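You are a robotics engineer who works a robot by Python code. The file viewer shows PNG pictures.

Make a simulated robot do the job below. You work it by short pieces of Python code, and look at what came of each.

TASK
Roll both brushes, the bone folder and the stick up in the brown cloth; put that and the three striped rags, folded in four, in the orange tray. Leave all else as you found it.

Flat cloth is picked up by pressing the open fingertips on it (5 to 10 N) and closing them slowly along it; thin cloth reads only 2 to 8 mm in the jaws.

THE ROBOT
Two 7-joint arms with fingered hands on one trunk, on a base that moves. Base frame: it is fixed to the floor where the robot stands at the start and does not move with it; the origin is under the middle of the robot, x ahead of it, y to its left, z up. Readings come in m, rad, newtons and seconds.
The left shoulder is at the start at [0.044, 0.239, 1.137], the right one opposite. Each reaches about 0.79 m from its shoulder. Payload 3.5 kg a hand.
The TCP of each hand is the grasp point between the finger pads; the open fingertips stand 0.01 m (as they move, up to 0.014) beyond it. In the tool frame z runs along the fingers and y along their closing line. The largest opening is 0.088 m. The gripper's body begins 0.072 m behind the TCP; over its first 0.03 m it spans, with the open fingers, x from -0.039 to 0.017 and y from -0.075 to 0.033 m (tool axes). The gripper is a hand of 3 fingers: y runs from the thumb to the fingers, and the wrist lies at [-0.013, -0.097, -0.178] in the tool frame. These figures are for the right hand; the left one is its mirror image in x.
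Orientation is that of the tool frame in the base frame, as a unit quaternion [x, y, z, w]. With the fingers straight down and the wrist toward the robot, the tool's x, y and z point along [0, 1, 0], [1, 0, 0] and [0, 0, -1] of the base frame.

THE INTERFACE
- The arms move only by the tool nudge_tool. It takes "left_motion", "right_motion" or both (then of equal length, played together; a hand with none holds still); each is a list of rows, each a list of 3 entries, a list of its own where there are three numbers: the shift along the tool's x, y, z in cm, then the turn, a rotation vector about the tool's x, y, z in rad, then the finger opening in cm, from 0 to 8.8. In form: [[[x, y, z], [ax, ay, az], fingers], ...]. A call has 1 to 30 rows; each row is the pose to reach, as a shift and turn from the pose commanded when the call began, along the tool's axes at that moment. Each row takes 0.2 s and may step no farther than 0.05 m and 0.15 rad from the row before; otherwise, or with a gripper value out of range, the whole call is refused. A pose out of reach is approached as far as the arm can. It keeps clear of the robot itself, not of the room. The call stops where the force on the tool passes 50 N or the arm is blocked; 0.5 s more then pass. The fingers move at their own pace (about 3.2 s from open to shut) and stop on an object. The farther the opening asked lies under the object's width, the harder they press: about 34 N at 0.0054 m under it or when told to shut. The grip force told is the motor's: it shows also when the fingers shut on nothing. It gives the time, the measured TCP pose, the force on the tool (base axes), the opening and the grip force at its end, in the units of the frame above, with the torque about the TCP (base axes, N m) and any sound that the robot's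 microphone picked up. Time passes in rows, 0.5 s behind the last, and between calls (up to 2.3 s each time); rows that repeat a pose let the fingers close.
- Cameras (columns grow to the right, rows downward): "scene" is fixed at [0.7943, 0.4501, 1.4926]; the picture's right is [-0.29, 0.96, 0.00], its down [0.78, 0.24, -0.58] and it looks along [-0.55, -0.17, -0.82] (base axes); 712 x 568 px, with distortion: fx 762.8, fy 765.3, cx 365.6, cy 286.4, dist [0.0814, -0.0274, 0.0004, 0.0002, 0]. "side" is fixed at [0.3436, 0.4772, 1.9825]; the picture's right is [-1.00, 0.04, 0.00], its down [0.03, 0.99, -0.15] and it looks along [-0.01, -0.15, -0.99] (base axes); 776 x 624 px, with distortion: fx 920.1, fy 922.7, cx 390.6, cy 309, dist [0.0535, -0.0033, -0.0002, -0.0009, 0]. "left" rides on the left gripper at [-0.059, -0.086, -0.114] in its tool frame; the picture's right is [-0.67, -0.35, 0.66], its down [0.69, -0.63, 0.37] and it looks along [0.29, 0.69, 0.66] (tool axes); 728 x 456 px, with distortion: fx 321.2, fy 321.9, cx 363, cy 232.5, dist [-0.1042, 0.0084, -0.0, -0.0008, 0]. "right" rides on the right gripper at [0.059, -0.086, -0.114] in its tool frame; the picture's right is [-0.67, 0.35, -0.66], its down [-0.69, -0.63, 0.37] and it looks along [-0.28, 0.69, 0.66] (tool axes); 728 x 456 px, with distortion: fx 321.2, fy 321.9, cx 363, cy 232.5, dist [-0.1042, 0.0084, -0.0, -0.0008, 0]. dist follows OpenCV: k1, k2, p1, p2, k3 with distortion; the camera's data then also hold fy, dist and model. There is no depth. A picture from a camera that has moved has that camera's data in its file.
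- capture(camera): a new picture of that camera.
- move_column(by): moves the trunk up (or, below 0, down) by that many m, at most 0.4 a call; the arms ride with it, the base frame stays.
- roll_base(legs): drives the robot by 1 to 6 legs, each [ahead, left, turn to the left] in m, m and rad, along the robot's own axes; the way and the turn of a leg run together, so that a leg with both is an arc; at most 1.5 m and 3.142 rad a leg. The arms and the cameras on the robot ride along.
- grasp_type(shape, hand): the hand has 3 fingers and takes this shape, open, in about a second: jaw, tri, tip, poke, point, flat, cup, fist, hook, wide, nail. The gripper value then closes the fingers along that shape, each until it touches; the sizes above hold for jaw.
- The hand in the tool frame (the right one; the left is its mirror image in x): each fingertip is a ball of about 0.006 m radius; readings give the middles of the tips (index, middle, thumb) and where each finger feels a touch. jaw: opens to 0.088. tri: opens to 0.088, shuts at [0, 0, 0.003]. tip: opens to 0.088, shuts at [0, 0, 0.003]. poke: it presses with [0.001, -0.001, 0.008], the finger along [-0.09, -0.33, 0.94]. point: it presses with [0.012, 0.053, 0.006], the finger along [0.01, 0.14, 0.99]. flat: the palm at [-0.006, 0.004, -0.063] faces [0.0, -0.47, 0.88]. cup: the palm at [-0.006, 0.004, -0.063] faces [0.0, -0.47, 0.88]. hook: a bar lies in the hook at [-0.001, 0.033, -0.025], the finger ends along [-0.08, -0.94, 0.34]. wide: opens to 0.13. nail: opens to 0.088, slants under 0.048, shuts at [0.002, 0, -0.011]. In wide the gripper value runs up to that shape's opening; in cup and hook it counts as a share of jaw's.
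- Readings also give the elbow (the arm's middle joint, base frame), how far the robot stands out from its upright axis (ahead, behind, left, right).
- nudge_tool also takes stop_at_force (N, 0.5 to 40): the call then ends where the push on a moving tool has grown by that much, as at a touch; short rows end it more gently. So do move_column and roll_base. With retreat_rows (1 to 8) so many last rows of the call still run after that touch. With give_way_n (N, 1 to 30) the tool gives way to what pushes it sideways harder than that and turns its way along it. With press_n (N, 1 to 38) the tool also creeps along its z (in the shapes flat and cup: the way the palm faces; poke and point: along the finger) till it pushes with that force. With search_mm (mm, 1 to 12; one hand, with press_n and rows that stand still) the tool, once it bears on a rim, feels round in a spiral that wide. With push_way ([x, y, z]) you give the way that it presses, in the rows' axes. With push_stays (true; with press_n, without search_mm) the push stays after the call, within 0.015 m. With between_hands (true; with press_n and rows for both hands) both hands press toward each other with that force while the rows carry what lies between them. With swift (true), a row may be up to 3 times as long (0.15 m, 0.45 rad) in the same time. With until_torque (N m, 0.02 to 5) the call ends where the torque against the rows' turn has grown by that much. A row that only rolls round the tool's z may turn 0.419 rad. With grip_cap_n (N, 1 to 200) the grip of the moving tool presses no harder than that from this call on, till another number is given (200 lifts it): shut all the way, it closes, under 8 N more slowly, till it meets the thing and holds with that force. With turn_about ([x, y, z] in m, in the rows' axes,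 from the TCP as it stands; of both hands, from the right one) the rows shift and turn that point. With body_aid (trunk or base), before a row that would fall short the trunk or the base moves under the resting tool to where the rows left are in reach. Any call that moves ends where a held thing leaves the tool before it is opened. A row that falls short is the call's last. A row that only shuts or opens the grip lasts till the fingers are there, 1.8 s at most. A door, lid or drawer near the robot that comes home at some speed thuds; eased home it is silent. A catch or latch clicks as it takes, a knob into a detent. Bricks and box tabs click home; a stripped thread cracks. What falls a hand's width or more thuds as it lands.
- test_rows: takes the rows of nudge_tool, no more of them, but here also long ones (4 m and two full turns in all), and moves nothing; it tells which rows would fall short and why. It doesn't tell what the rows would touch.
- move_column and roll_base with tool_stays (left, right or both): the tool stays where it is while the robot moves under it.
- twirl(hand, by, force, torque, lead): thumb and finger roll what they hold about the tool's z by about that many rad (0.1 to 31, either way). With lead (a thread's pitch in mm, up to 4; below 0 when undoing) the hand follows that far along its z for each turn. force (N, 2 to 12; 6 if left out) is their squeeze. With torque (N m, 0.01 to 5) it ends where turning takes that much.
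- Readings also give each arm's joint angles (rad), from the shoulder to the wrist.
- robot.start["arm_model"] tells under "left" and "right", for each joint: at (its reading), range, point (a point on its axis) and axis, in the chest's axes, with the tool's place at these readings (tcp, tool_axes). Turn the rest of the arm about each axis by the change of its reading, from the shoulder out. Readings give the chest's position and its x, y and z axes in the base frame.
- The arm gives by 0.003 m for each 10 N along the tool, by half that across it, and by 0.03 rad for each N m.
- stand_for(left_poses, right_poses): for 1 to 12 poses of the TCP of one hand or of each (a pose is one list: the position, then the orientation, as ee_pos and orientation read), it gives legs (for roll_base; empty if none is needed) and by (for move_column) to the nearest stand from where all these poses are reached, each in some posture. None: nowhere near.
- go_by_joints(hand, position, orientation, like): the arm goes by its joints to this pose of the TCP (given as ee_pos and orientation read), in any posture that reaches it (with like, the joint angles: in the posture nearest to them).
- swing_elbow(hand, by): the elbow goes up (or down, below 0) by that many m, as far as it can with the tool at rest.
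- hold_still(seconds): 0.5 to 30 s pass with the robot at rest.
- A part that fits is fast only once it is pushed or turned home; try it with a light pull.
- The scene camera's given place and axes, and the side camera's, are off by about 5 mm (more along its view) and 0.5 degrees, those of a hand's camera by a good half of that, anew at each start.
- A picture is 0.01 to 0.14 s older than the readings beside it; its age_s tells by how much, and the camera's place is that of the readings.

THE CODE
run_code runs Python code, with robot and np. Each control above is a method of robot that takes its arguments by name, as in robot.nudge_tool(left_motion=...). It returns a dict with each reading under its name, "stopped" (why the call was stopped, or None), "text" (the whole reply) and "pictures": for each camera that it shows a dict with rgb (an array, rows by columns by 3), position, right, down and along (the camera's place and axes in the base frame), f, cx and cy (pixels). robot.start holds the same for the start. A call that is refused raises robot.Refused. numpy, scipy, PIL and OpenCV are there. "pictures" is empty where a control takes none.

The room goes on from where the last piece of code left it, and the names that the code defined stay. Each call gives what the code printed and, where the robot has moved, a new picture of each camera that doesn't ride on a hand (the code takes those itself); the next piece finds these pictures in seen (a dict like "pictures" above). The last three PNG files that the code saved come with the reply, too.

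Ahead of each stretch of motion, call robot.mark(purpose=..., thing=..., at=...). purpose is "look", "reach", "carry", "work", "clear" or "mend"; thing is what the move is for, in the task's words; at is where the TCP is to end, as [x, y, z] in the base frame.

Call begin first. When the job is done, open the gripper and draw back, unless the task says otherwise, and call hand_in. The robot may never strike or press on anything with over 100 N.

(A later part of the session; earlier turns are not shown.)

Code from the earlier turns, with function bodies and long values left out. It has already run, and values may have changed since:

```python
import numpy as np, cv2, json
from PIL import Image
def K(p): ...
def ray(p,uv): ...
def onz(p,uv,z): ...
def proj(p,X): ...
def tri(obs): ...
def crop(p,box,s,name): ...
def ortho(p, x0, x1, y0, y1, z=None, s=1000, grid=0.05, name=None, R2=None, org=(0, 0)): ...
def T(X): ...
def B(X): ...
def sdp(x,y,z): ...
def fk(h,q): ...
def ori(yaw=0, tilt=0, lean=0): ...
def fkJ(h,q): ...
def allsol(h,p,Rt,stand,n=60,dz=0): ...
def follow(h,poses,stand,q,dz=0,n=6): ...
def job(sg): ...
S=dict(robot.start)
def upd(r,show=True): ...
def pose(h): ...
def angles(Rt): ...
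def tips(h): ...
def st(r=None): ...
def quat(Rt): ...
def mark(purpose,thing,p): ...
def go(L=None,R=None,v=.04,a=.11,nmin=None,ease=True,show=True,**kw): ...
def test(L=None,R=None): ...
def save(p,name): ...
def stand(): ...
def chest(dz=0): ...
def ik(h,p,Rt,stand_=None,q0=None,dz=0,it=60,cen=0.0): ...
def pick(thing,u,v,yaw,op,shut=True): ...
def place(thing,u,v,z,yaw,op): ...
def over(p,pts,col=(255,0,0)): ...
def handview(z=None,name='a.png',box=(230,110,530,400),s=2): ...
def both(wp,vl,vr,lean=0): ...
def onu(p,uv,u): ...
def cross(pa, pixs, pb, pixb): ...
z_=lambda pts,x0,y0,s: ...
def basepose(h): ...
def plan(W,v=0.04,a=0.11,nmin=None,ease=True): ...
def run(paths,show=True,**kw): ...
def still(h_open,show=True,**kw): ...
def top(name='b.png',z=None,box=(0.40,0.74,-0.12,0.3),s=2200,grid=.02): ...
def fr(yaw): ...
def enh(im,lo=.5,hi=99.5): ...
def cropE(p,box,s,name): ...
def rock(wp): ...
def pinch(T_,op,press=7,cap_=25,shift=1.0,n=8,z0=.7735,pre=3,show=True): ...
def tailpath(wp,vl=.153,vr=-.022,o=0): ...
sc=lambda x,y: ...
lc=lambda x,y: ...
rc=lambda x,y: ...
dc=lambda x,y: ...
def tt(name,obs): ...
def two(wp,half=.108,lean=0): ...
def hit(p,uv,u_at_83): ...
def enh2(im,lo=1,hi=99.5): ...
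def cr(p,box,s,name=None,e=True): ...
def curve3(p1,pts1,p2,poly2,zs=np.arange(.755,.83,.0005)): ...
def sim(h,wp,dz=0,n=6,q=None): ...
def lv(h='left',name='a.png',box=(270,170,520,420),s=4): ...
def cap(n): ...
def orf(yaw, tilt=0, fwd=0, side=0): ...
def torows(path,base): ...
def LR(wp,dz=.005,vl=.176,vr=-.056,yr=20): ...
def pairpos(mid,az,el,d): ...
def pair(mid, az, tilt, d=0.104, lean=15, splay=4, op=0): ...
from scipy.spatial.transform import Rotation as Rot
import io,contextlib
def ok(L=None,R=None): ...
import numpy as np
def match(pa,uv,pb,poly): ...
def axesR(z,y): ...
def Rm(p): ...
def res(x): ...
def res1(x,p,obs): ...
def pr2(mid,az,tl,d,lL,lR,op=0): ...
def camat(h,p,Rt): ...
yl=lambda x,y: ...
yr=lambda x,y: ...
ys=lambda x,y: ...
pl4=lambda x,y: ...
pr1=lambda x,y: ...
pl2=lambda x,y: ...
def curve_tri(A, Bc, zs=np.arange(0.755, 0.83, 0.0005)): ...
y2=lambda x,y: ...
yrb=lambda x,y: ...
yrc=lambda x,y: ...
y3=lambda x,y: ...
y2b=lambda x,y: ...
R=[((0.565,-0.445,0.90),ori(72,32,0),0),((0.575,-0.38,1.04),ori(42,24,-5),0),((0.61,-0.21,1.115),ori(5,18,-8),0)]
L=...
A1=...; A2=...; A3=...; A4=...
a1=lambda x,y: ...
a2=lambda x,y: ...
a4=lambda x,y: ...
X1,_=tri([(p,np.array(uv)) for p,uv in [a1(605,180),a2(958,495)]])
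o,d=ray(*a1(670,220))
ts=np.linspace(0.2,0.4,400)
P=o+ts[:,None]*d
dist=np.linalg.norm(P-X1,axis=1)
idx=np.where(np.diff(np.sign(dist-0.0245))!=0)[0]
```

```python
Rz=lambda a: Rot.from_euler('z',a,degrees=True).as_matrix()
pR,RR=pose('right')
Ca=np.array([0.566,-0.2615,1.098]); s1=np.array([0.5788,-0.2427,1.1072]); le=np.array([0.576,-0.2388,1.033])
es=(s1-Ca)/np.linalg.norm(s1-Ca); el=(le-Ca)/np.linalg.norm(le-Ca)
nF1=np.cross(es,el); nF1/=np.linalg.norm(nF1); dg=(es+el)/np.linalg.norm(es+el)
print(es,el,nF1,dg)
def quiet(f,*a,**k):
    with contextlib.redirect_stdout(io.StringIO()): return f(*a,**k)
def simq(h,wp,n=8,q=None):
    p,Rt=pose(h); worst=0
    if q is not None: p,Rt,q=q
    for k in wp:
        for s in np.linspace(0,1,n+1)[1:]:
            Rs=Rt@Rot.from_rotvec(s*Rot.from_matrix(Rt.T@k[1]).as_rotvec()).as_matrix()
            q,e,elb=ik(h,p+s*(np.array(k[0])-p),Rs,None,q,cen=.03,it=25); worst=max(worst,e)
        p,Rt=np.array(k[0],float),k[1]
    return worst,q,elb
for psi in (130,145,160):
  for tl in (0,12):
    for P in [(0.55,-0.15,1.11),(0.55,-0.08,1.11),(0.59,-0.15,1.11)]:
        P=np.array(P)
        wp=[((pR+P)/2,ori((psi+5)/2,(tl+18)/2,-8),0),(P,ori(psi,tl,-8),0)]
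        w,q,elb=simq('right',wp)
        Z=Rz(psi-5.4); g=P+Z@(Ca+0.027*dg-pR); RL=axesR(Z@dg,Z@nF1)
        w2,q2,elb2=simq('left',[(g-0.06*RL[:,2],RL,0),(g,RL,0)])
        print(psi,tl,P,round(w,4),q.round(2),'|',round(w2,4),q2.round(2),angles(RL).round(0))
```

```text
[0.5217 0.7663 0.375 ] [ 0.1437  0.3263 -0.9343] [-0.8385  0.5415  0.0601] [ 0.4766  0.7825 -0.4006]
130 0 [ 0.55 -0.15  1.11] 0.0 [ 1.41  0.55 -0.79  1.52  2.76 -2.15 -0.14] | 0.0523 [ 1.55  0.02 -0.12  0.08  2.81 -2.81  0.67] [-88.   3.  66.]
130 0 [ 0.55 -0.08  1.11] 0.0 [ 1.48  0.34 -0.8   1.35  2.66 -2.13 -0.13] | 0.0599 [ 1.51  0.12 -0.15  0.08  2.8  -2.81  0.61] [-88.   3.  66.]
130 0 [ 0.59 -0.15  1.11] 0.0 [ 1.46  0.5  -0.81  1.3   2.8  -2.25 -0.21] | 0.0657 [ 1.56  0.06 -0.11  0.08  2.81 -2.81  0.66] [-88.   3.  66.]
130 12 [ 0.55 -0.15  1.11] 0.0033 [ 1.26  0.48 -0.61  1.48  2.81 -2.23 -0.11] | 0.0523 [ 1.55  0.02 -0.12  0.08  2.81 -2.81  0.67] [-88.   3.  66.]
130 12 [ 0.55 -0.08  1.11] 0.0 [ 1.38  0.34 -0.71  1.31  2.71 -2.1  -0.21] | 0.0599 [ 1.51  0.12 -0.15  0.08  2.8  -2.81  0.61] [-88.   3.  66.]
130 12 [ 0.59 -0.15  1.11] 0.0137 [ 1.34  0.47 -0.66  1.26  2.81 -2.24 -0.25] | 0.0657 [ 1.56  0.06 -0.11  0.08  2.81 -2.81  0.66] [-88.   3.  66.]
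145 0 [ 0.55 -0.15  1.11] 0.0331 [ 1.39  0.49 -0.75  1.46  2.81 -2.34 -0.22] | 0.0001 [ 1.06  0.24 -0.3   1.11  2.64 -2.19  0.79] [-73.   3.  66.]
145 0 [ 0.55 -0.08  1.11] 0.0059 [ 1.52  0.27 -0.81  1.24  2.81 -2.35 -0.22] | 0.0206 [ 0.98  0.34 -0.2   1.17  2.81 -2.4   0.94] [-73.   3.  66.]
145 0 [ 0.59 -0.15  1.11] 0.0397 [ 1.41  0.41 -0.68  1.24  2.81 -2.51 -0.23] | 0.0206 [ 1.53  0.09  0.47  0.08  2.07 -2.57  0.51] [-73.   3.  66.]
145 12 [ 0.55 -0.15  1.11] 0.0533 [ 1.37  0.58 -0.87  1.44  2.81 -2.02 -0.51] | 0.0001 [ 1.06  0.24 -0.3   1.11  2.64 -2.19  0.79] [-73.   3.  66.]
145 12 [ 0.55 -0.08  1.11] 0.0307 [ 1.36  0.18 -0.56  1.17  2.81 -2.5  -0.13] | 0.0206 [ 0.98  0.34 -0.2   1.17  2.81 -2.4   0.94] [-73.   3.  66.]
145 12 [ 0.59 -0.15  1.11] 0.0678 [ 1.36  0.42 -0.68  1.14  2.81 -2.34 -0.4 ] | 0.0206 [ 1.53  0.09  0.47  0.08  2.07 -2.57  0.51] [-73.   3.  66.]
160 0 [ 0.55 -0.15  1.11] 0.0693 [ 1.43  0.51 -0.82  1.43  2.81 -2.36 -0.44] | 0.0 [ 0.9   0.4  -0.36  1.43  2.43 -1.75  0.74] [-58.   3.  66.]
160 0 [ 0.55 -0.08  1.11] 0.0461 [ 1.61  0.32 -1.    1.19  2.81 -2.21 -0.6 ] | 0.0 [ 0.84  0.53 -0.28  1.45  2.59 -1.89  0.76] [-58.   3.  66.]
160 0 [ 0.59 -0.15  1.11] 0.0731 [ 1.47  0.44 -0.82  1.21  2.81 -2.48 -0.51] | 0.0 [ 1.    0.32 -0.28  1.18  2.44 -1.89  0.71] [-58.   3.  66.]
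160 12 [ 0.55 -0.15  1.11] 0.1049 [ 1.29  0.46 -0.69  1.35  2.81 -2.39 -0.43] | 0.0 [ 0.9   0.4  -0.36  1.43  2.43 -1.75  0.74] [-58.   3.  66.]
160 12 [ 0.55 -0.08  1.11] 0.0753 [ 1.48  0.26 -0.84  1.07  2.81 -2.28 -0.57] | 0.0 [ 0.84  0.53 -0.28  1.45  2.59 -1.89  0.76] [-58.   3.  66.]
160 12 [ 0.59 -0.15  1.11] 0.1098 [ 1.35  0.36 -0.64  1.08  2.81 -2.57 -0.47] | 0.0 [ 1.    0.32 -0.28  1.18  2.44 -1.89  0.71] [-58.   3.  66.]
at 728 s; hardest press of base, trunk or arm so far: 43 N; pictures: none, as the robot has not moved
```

```python
R=[((0.59,-0.17,1.118),ori(66,8,-8),0),((0.565,-0.12,1.118),ori(130,-4,-8),0)]
L=[((0.62,0.0,1.09),ori(-26,10,55),0.032),((0.665,0.0,1.125),ori(-45,5,60),0.032)]
sim('right',R);sim('left',L); o=ok(L,R); print(o)
if o[0]:
    mark('reach','yellow striped rag',(0.60,-0.09,1.09))
    go(L=L,R=R,v=0.03,a=0.10)
    def four():
        global A1,A2,A3,A4
        A1=cap('left'); A2=cap('right'); A3=cap('scene'); A4=cap('side')
        Image.fromarray(np.vstack([enh2(A1['rgb']),enh2(A2['rgb'])])).save('c.png')
    four()
```

```text
r [ 0.59  -0.17   1.118] [66.  8. -8.] [ 1.09  0.7  -0.48  1.94  1.96 -1.69  0.63] 0.0 [ 0.47 -0.5   1.11]
r [ 0.565 -0.12   1.118] [130.  -4.  -8.] [ 1.49  0.44 -0.82  1.38  2.72 -2.21 -0.11] 0.0 [ 0.51 -0.39  1.19]
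l [0.62 0.   1.09] [-26.  10.  55.] [ 0.6   0.91 -0.24  1.88  2.11 -1.15  0.69] 0.0 [0.36 0.32 1.05]
l [0.665 0.    1.125] [-45.   5.  60.] [ 0.97  0.74 -0.31  1.3   2.58 -1.75  0.63] 0.0 [0.45 0.26 1.09]
(True, 'every row is in reach\nleft fingertips at the last pose, as now bent (base frame): [[0.623, 0.265, 1.129], [0.627, 0.272, 1.118], [0.581, 0.285, 1.122]]\nright fingertips at the last pose, as now bent (base frame): [[0.56, 0.124, 1.115], [0.569, 0.135, 1.114], [0.566, 0.127, 1.116]]')
t 733.4 stopped: None []
  l [0.665  0.0006 1.1251] [-44.9   4.8  60.1] w 0.0339 g 0.1 F [-1.   0.5  2.4] q [ 0.99  0.8  -0.4   1.33  2.62 -1.67  0.59]
  r [ 0.5651 -0.119   1.1184] [129.6  -4.1  -8.3] w 0.0 g 28.2 F [-0.5 -0.4  0. ] q [ 1.44  0.39 -0.7   1.4   2.73 -2.34  0.03]
at 735 s; hardest press of base, trunk or arm so far: 43 N; pictures: scene, side, c.png
```

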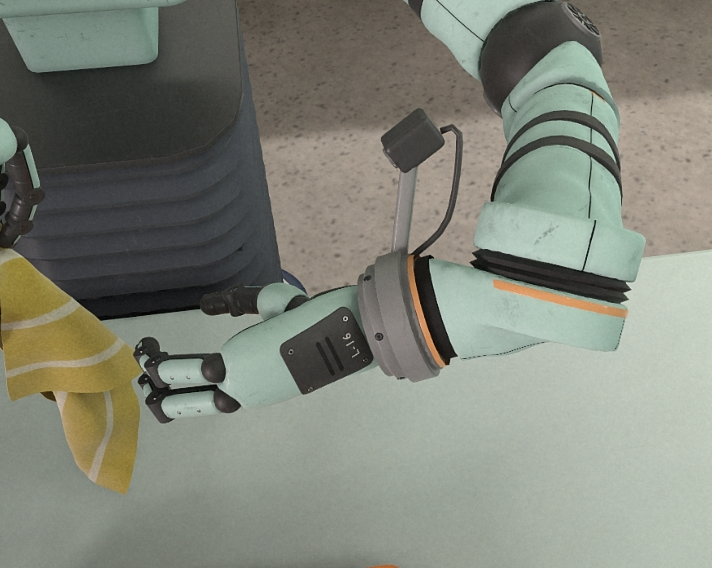

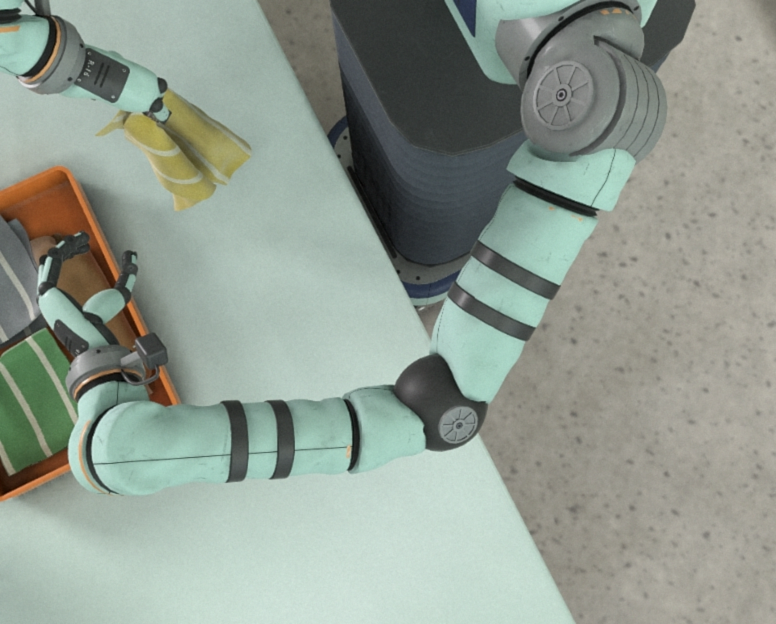

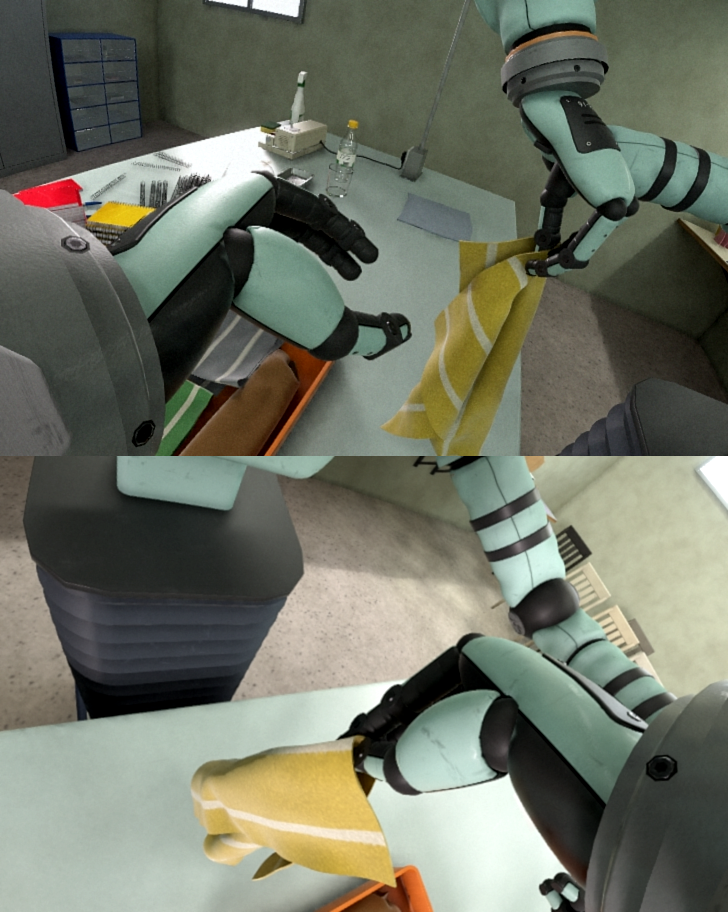

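```python
cr(A1,(370,215,590,456),4.3,'a.png')
cr(A2,(180,260,420,456),4.4,'b.png')
im=np.hstack([cr(A4,(85,70,265,230),5),cr(A3,(0,235,150,502),3)[:800]]);Image.fromarray(im).save('c.png')
print(T(A1['position']),T(A2['position']))
```

```text
[0.6468 0.1173 1.2256] [ 0.5773 -0.2038  1.2455]
at 735 s; hardest press of base, trunk or arm so far: 43 N; pictures: a.png, b.png, c.png
```

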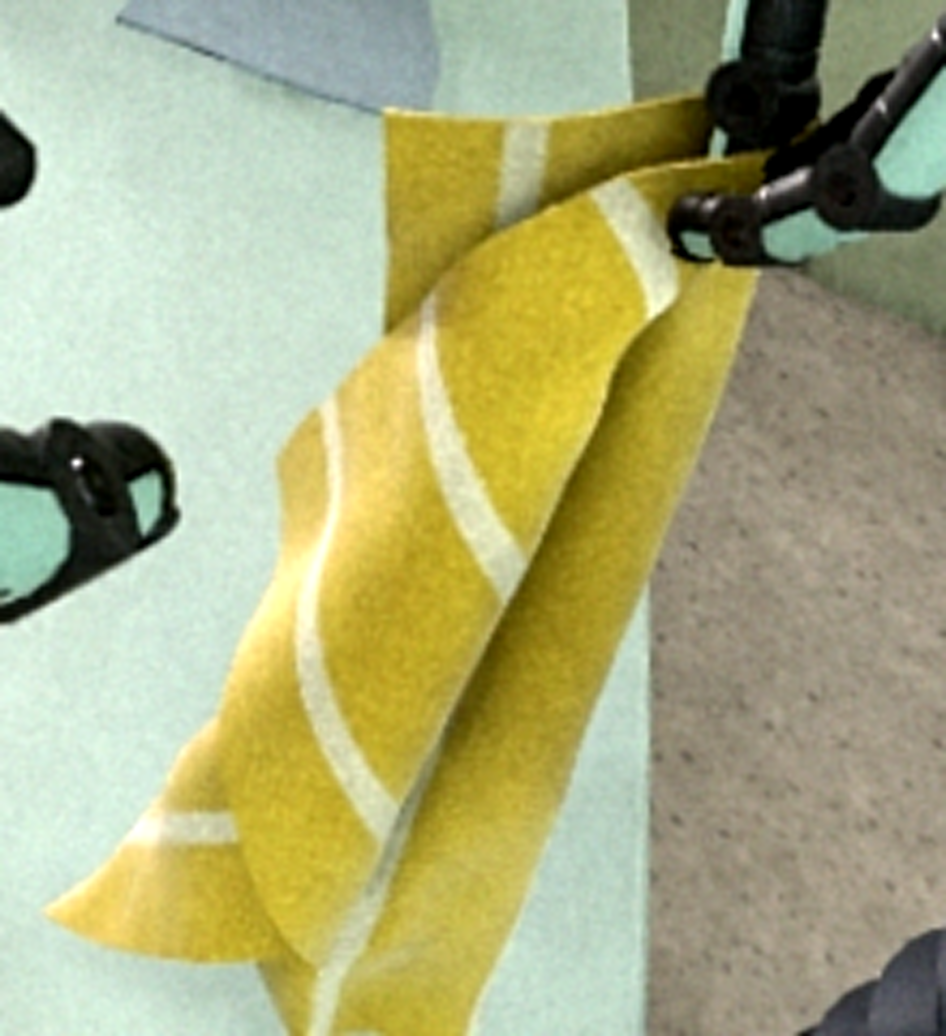

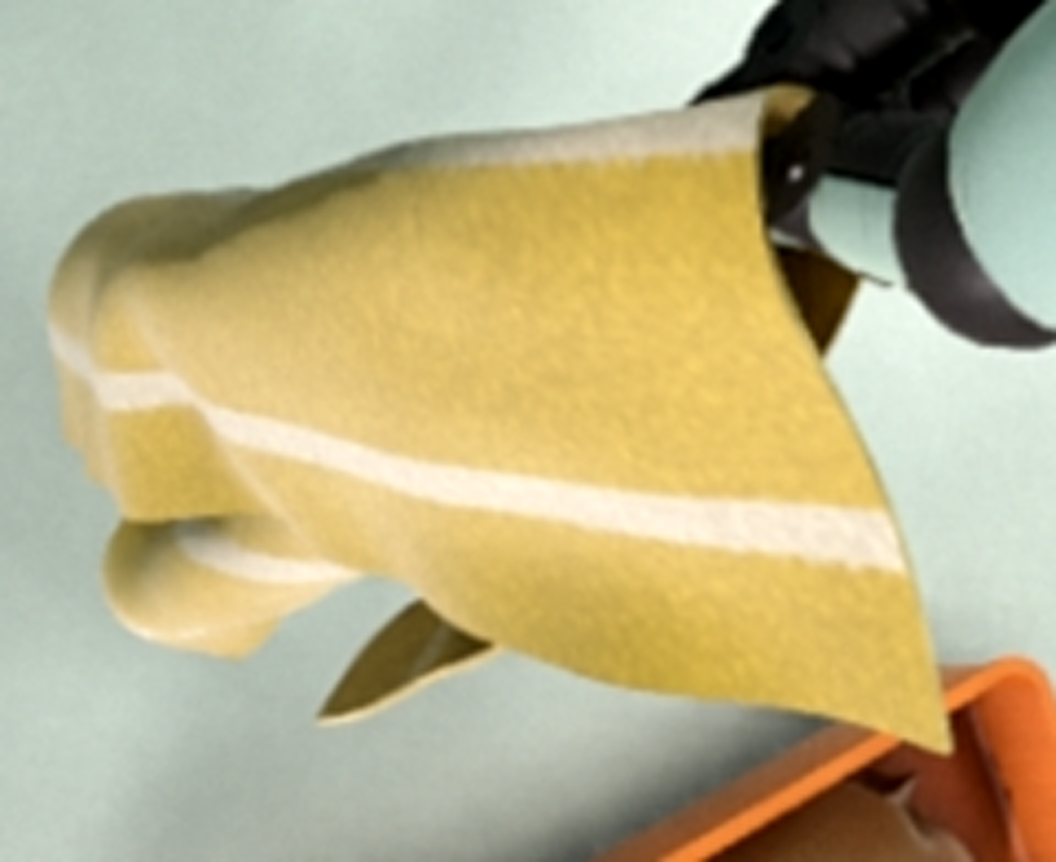

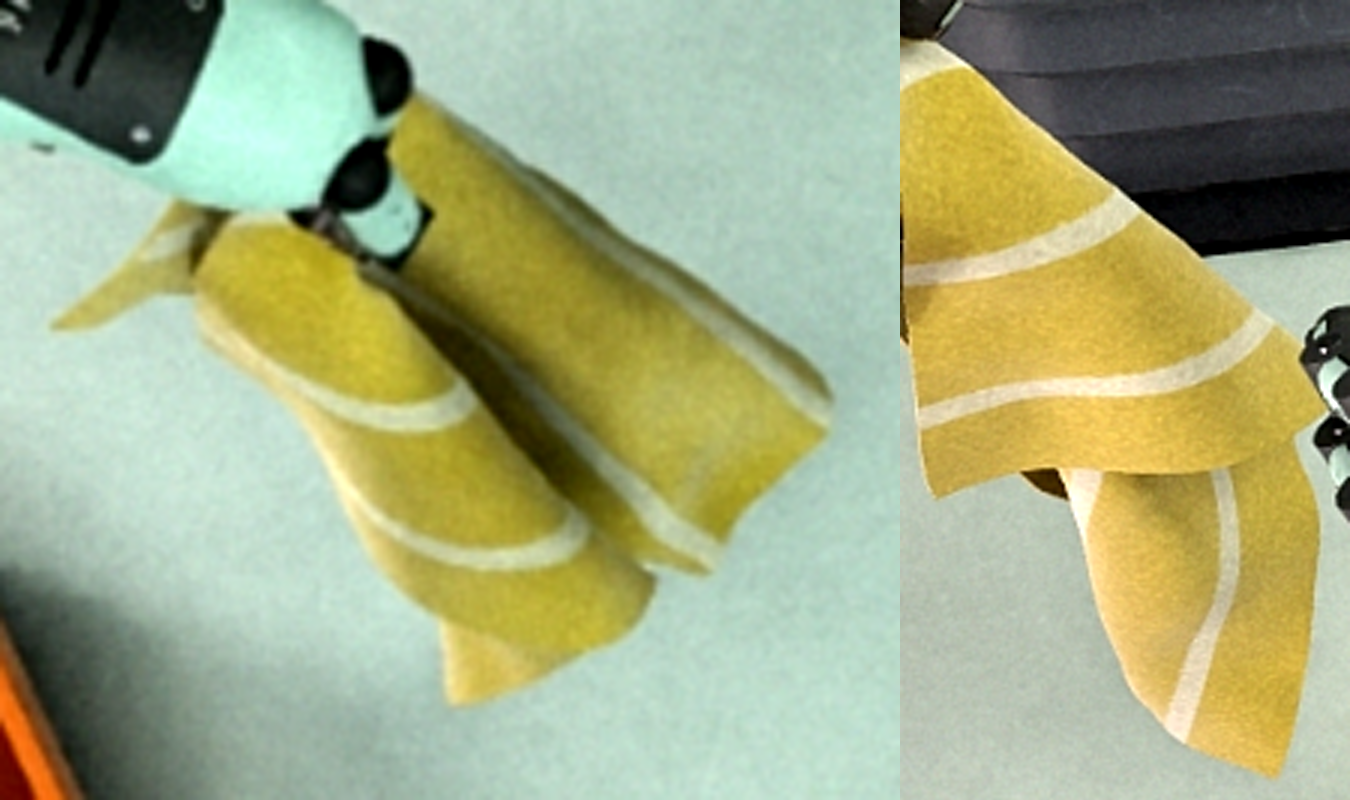

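```python
a1=lambda x,y:(A1,(370+x/4.3-.38,215+y/4.3-.38)); a2=lambda x,y:(A2,(180+x/4.4-.39,260+y/4.4-.39)); a4=lambda x,y:(A4,(85+x/5-.4,70+y/5-.4)); a3=lambda x,y:(A3,((x-900)/3-.33,235+y/3-.33))
tt('Ca',[a1(385,108),a2(952,755),a4(52,327)])
tt('Ca',[a1(385,108),a2(952,755)])
tt('s1',[a1(527,120),a2(895,540)])
tt('Cb',[a1(279,462),a2(318,722),a3(935,497)])
tt('s5',[a1(328,400),a3(920,417)])
tt('s4',[a1(431,297),a3(903,277)])
print('long');curve_tri([a1(386,150),a1(386,200),a1(387,260),a1(388,330)],[a2(952,755),a2(860,722),a2(740,700),a2(620,685),a2(500,645),a2(400,585)],zs=np.arange(0.95,1.12,0.0005))
print('edge b');curve_tri([a1(610,183),a1(550,205),a1(490,237),a1(450,272)],[a2(870,260),a2(858,285),a2(825,355),a2(780,450)],zs=np.arange(1.0,1.14,0.0005))
```

```text
Ca [ 0.6292 -0.1149  1.1093] [array([3. , 1.1]), array([-0.1,  4. ]), array([-0.5,  1.1])]
Ca [ 0.6299 -0.114   1.109 ] [array([2. , 1.6]), array([1.4, 4.3])]
s1 [ 0.6059 -0.1168  1.1163] [array([2.4, 1.4]), array([1.1, 4.7])]
Cb [ 0.6161 -0.1486  0.991 ] [array([0.1, 0.8]), array([-0.2,  2. ]), array([-0.1, -1.3])]
s5 [ 0.6139 -0.1407  1.0221] [array([ 0.2, -0.1]), array([0.2, 0.2])]
s4 [ 0.6062 -0.1288  1.0669] [array([ 0.5, -0.2]), array([0.4, 0.6])]
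long
[ 0.6286 -0.1116  1.103 ] 0.25
[ 0.6245 -0.1138  1.092 ] 0.46
[ 0.6185 -0.1224  1.0745] 0.18
[ 0.6108 -0.1313  1.053 ] 0.3
edge b
[ 0.5894 -0.1195  1.11  ] 0.15
[ 0.5971 -0.118   1.102 ] 10.19
[ 0.6047 -0.1134  1.0935] 23.25
[ 0.6088 -0.1097  1.0855] 28.61
at 735 s; hardest press of base, trunk or arm so far: 43 N; pictures: none, as the robot has not moved
```

```python
def caps(h,p,Rt):
    sx=1 if h=='right' else -1
    segs=[((0,0.01,0),(0,0.035,-0.06),0.012),((0,-0.01,0),(0,-0.04,-0.055),0.014),((-0.005*sx,0.0,-0.075),(-0.01*sx,-0.06,-0.125),0.034),((-0.01*sx,-0.06,-0.125),(-0.013*sx,-0.097,-0.178),0.047),((0.059*sx,-0.086,-0.114),(0.066*sx,-0.10,-0.13),0.022),((0.059*sx,-0.086,-0.114),(0,-0.07,-0.13),0.008)]
    P=[];r=[]
    for a,b,rr in segs:
        for s in np.linspace(0,1,5): P.append(np.array(p)+Rt@(np.array(a)*(1-s)+np.array(b)*s)); r.append(rr)
    return np.array(P),np.array(r)
def clear(Lw,Rw):
    a,ra=caps('left',*Lw[:2]); b,rb=caps('right',*Rw[:2])
    D=np.linalg.norm(a[:,None]-b[None],axis=2)-ra[:,None]-rb[None]
    i,j=np.unravel_index(D.argmin(),D.shape); return round(D.min(),3),i//5,j//5
g=np.array([0.612,-0.117,1.099])
for hd in (-60,-68,-76):
  for ln in (35,45,55):
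    for tl in (0,10):
        RL=ori(hd,tl,ln); w,q,elb=simq('left',[(g-0.05*RL[:,2],RL,0),(g,RL,0)])
        print(hd,ln,tl,round(w,4),q.round(2),clear((g,RL),pose('right')))
print(tips('right'))
```

```text
-60 35 0 0.0 [ 1.12  0.59 -0.52  1.57  2.23 -1.74  0.71] (np.float64(0.017), np.int64(1), np.int64(1))
-60 35 10 0.0 [ 1.    0.56 -0.41  1.64  2.16 -1.65  0.58] (np.float64(0.016), np.int64(2), np.int64(2))
-60 45 0 0.0 [ 1.07  0.53 -0.45  1.48  2.33 -1.81  0.74] (np.float64(0.017), np.int64(1), np.int64(1))
-60 45 10 0.0 [ 0.97  0.49 -0.35  1.54  2.28 -1.73  0.6 ] (np.float64(0.018), np.int64(1), np.int64(1))
-60 55 0 0.0 [ 1.03  0.46 -0.37  1.39  2.42 -1.88  0.79] (np.float64(0.017), np.int64(1), np.int64(1))
-60 55 10 0.0 [ 0.95  0.41 -0.28  1.43  2.38 -1.83  0.64] (np.float64(0.018), np.int64(1), np.int64(1))
-68 35 0 0.0 [ 1.16  0.54 -0.52  1.46  2.35 -1.87  0.62] (np.float64(0.018), np.int64(1), np.int64(1))
-68 35 10 0.0 [ 1.05  0.51 -0.41  1.53  2.29 -1.79  0.49] (np.float64(0.018), np.int64(2), np.int64(2))
-68 45 0 0.0 [ 1.13  0.48 -0.46  1.35  2.45 -1.95  0.68] (np.float64(0.018), np.int64(1), np.int64(1))
-68 45 10 0.0 [ 1.03  0.44 -0.35  1.41  2.41 -1.89  0.54] (np.float64(0.019), np.int64(1), np.int64(1))
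-68 55 0 0.0 [ 1.1   0.41 -0.39  1.25  2.55 -2.05  0.75] (np.float64(0.018), np.int64(1), np.int64(1))
-68 55 10 0.0 [ 1.02  0.37 -0.29  1.29  2.52 -2.    0.62] (np.float64(0.019), np.int64(1), np.int64(1))
-76 35 0 0.0 [ 1.21  0.5  -0.53  1.35  2.46 -1.99  0.54] (np.float64(0.019), np.int64(2), np.int64(2))
-76 35 10 0.0 [ 1.1   0.47 -0.41  1.41  2.42 -1.93  0.43] (np.float64(0.019), np.int64(2), np.int64(2))
-76 45 0 0.0 [ 1.19  0.44 -0.48  1.22  2.58 -2.1   0.62] (np.float64(0.019), np.int64(1), np.int64(1))
-76 45 10 0.0 [ 1.1   0.4  -0.37  1.27  2.55 -2.05  0.5 ] (np.float64(0.02), np.int64(1), np.int64(1))
-76 55 0 0.0001 [ 1.18  0.37 -0.41  1.1   2.69 -2.22  0.73] (np.float64(0.019), np.int64(1), np.int64(1))
-76 55 10 0.0001 [ 1.11  0.34 -0.31  1.13  2.67 -2.18  0.6 ] (np.float64(0.02), np.int64(1), np.int64(1))
[[ 0.5593 -0.1219  1.1159]
 [ 0.5713 -0.1114  1.1117]
 [ 0.5655 -0.118   1.1173]]
at 735 s; hardest press of base, trunk or arm so far: 43 N; pictures: none, as the robot has not moved
```

```python
RL=ori(-72,0,48); g=np.array([0.614,-0.1185,1.1015])
L=[((0.668,-0.055,1.14),ori(-60,2,53),0.028),(g-0.038*RL[:,2],RL,0.028)]
print(ok(L=L+[(g,RL,0.028)])[0])
mark('reach','yellow striped rag',g)
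go(L=L,v=0.025,a=0.1)
four()
a=cr(A1,(300,200,520,420),4); b=cr(A2,(300,270,520,456),4)
Image.fromarray(np.hstack([a[:744],b])).save('a.png')
print(tips('left'))
```

```text
True
t 736.8 stopped: None []
  l [ 0.6414 -0.1107  1.1268] [-72.2   0.2  48.1] w 0.028 g 0.1 F [0.6 1.6 2.7] q [ 1.33  0.52 -0.62  1.07  2.7  -2.    0.54]
  r [ 0.5656 -0.1196  1.1179] [129.5  -4.   -8.3] w 0.0 g 27.9 F [-0.4  0.3  1. ] q [ 1.44  0.39 -0.7   1.4   2.73 -2.34  0.03]
[[ 0.6427 -0.1315  1.1286]
 [ 0.6508 -0.1284  1.1184]
 [ 0.6335 -0.0914  1.1248]]
at 737 s; hardest press of base, trunk or arm so far: 43 N; pictures: scene, side, c.png, a.png
```

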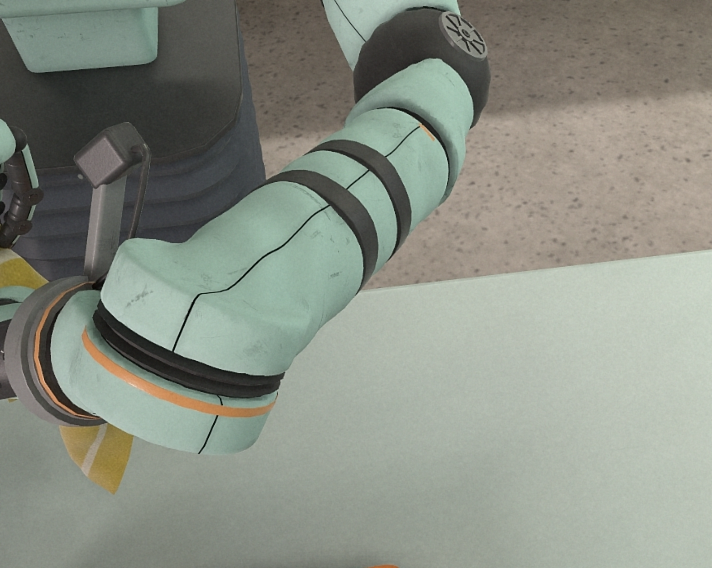

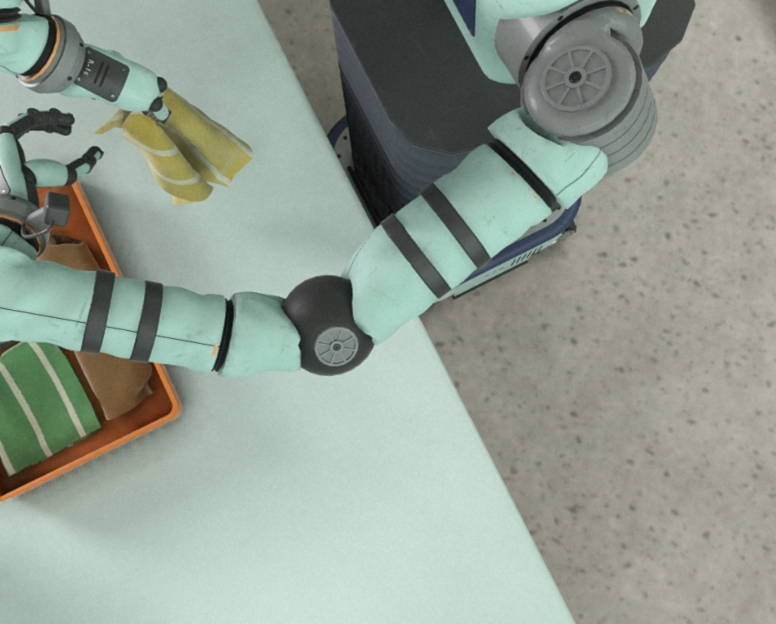

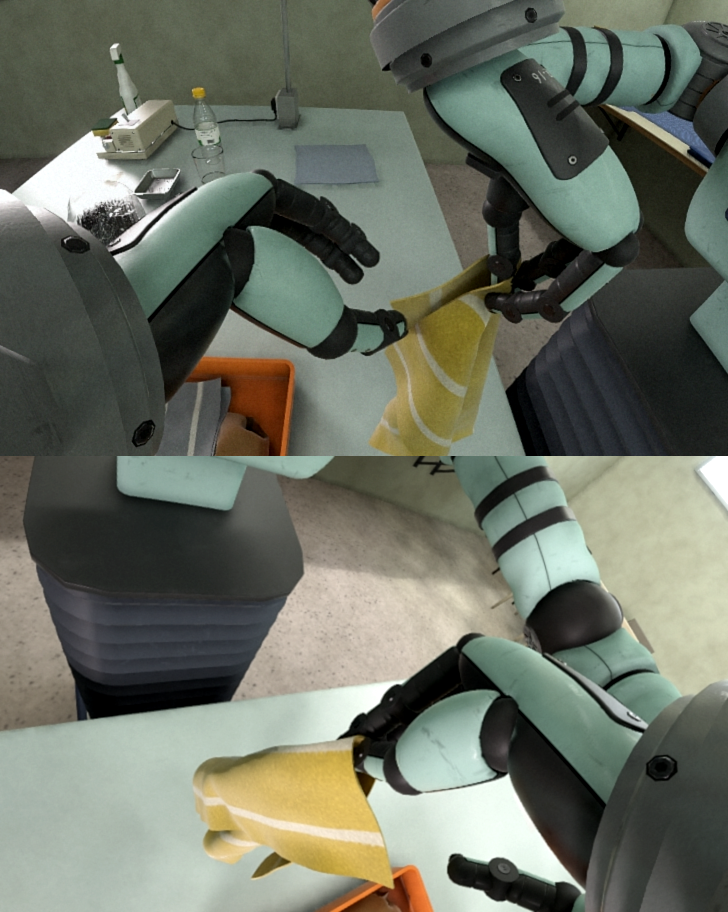

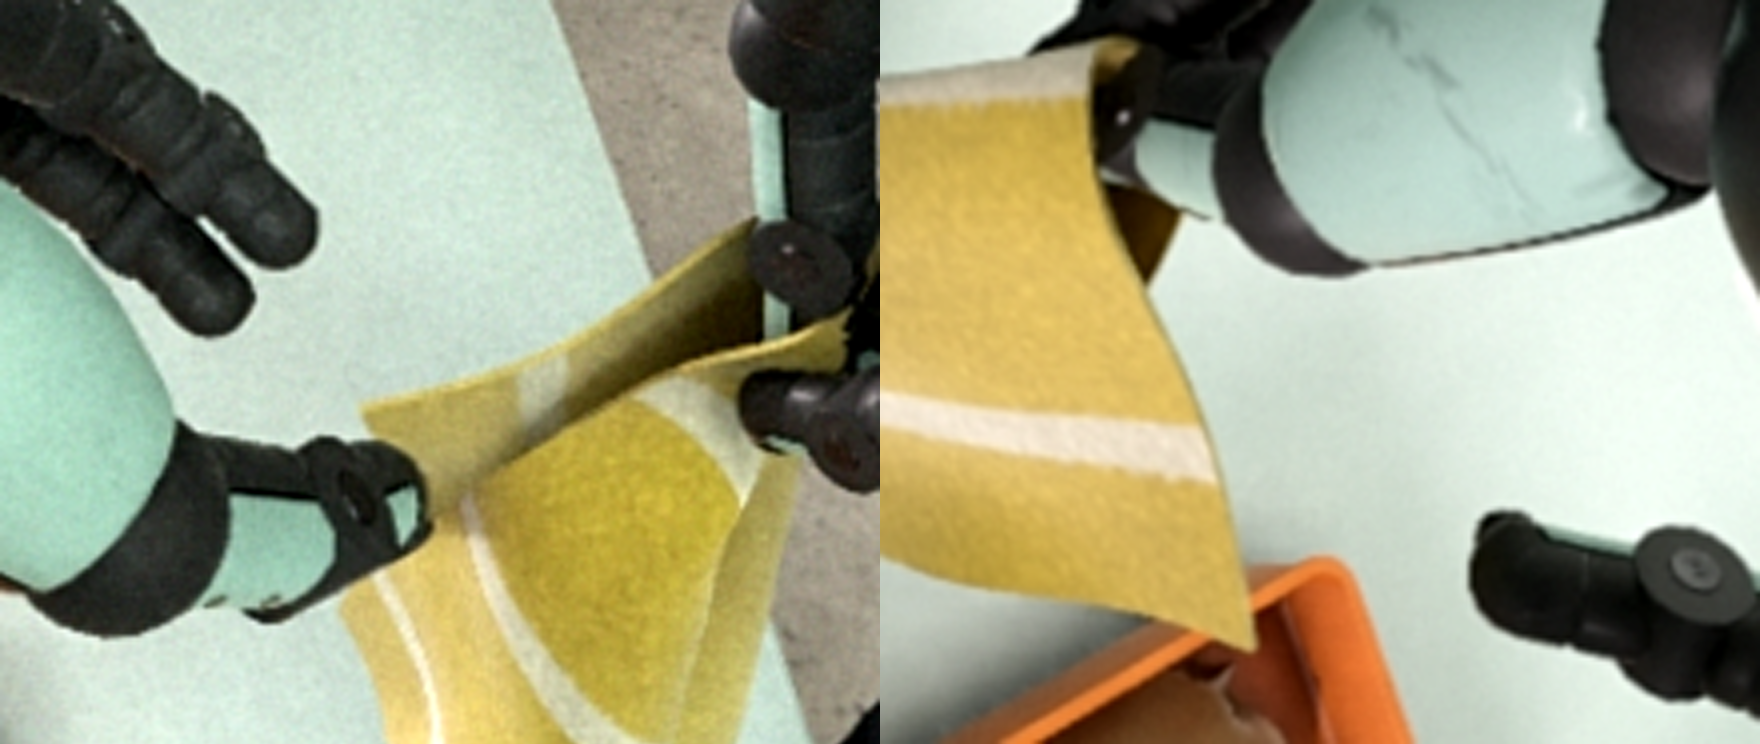

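```python
b1=lambda x,y:(A1,(300+x/4-.375,200+y/4-.375)); b2=lambda x,y:(A2,(300+(x-880)/4-.375,270+y/4-.375))
tt('Ca',[b1(360,405),b2(1255,652),a4(52,327)])
tt('Ca L+side',[b1(360,405),a4(52,327)])
tt('s3',[b1(660,380),a4(255,215)])
tt('s4',[b1(467,495),(A3,(0.7,327))])
im=cr(A1,(300,200,520,420),4).copy()
def dot(im,p,X,o,s,c=(255,0,0),r=5):
    uv=(proj(p,B(X))[0]-np.array(o))*s+(s-1)/2; cv2.circle(im,tuple(uv.astype(int)),r,c,2)
for X in tips('left'): dot(im,A1,X,(300,200),4,(0,255,255))
for off in [(-0.005,0.0,0.003),(0.009,0.0,0.003),(0,0,0.003)]: dot(im,A1,g+RL@np.array(off),(300,200),4)
im2=cr(A4,(50,80,170,180),8).copy()
for X in tips('left'): dot(im2,A4,X,(50,80),8,(0,255,255))
for off in [(-0.005,0.0,0.003),(0.009,0.0,0.003),(0,0,0.003)]: dot(im2,A4,g+RL@np.array(off),(50,80),8)
Image.fromarray(np.hstack([im[:800],im2])).save('a.png')
```

```text
Ca [ 0.6288 -0.1168  1.1091] [array([3.1, 2.5]), array([0.5, 3.1]), array([-0.9, -0.7])]
Ca L+side [ 0.6294 -0.1173  1.1087] [array([1.7, 2.2]), array([-1.5, -0.7])]
s3 [ 0.5849 -0.123   1.1051] [array([2. , 3.4]), array([-1.9, -1.4])]
s4 [ 0.6076 -0.1283  1.0707] [array([-0.5,  1.4]), array([-1.4, -0.8])]
at 737 s; hardest press of base, trunk or arm so far: 43 N; pictures: a.png
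```

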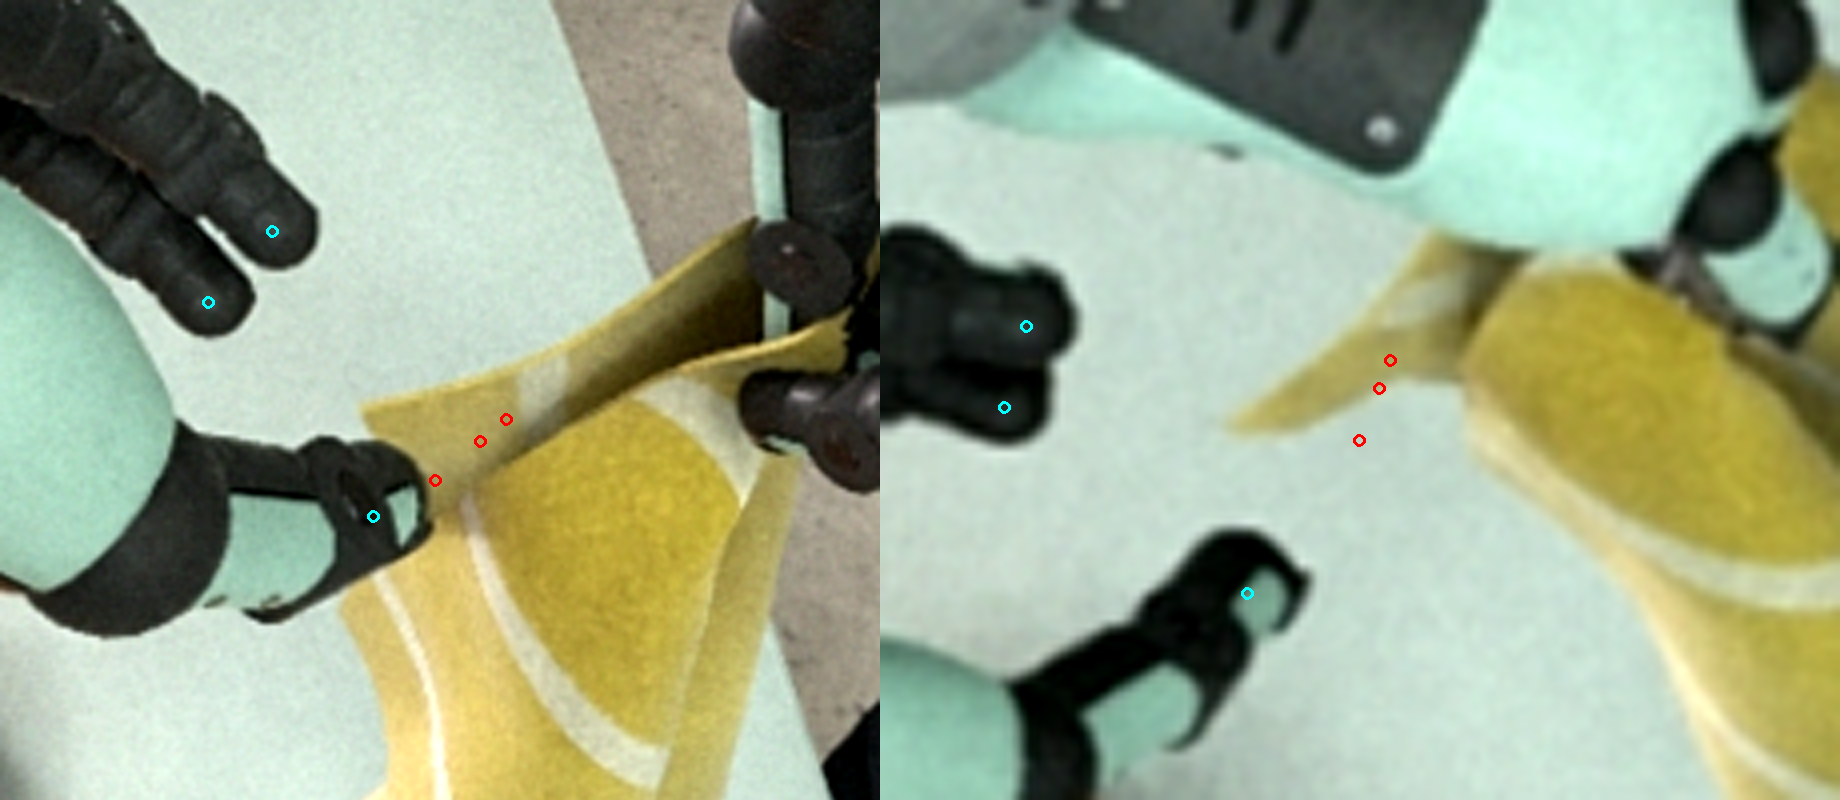

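```python
g=np.array([0.6128,-0.1215,1.1005])
mark('reach','yellow striped rag',g)
go(L=[(g,RL,0.028)],v=0.015)
still({'left':[0.022,0.016,0.010,0.004,0,0]},grip_cap_n=28)
four()
a=cr(A1,(300,200,520,420),4); b=cr(A2,(300,270,520,456),4)
Image.fromarray(np.hstack([a[:744],b])).save('a.png')
print(tips('left'))
print(S['left_fingertips'],S['right_fingertips'])
```

```text
t 738.3 stopped: None []
  l [ 0.6123 -0.1212  1.1008] [-72.1   0.1  48.1] w 0.028 g 0.0 F [0.1 1.3 2.8] q [ 1.22  0.53 -0.62  1.27  2.61 -1.89  0.56]
  r [ 0.5655 -0.1195  1.1179] [129.5  -4.   -8.3] w 0.0 g 27.7 F [-0.4  0.3  1.1] q [ 1.44  0.39 -0.7   1.4   2.73 -2.34  0.03]
t 740.6 stopped: None []
  l [ 0.6123 -0.1213  1.1011] [-72.1   0.1  48.1] w 0.0038 g 27.7 F [0.1 1.4 2.9] q [ 1.22  0.53 -0.62  1.26  2.61 -1.89  0.56]
  r [ 0.5655 -0.1195  1.1179] [129.5  -4.   -8.3] w 0.0 g 27.5 F [-0.4  0.4  1. ] q [ 1.44  0.39 -0.7   1.4   2.73 -2.34  0.03]
[[ 0.61   -0.1285  1.1041]
 [ 0.6191 -0.124   1.0937]
 [ 0.611  -0.1201  1.1019]]
[[-0.0052, 0.0061, 0.0013], [0.0093, 0.0046, 0.0008], [-0.0012, -0.0016, 0.0001]] [[0.0059, 0.0016, 0.0033], [-0.0105, 0.0023, 0.0051], [-0.0011, 0.0006, 0.0009]]
at 743 s; hardest press of base, trunk or arm so far: 43 N; pictures: scene, side, c.png, a.png
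```

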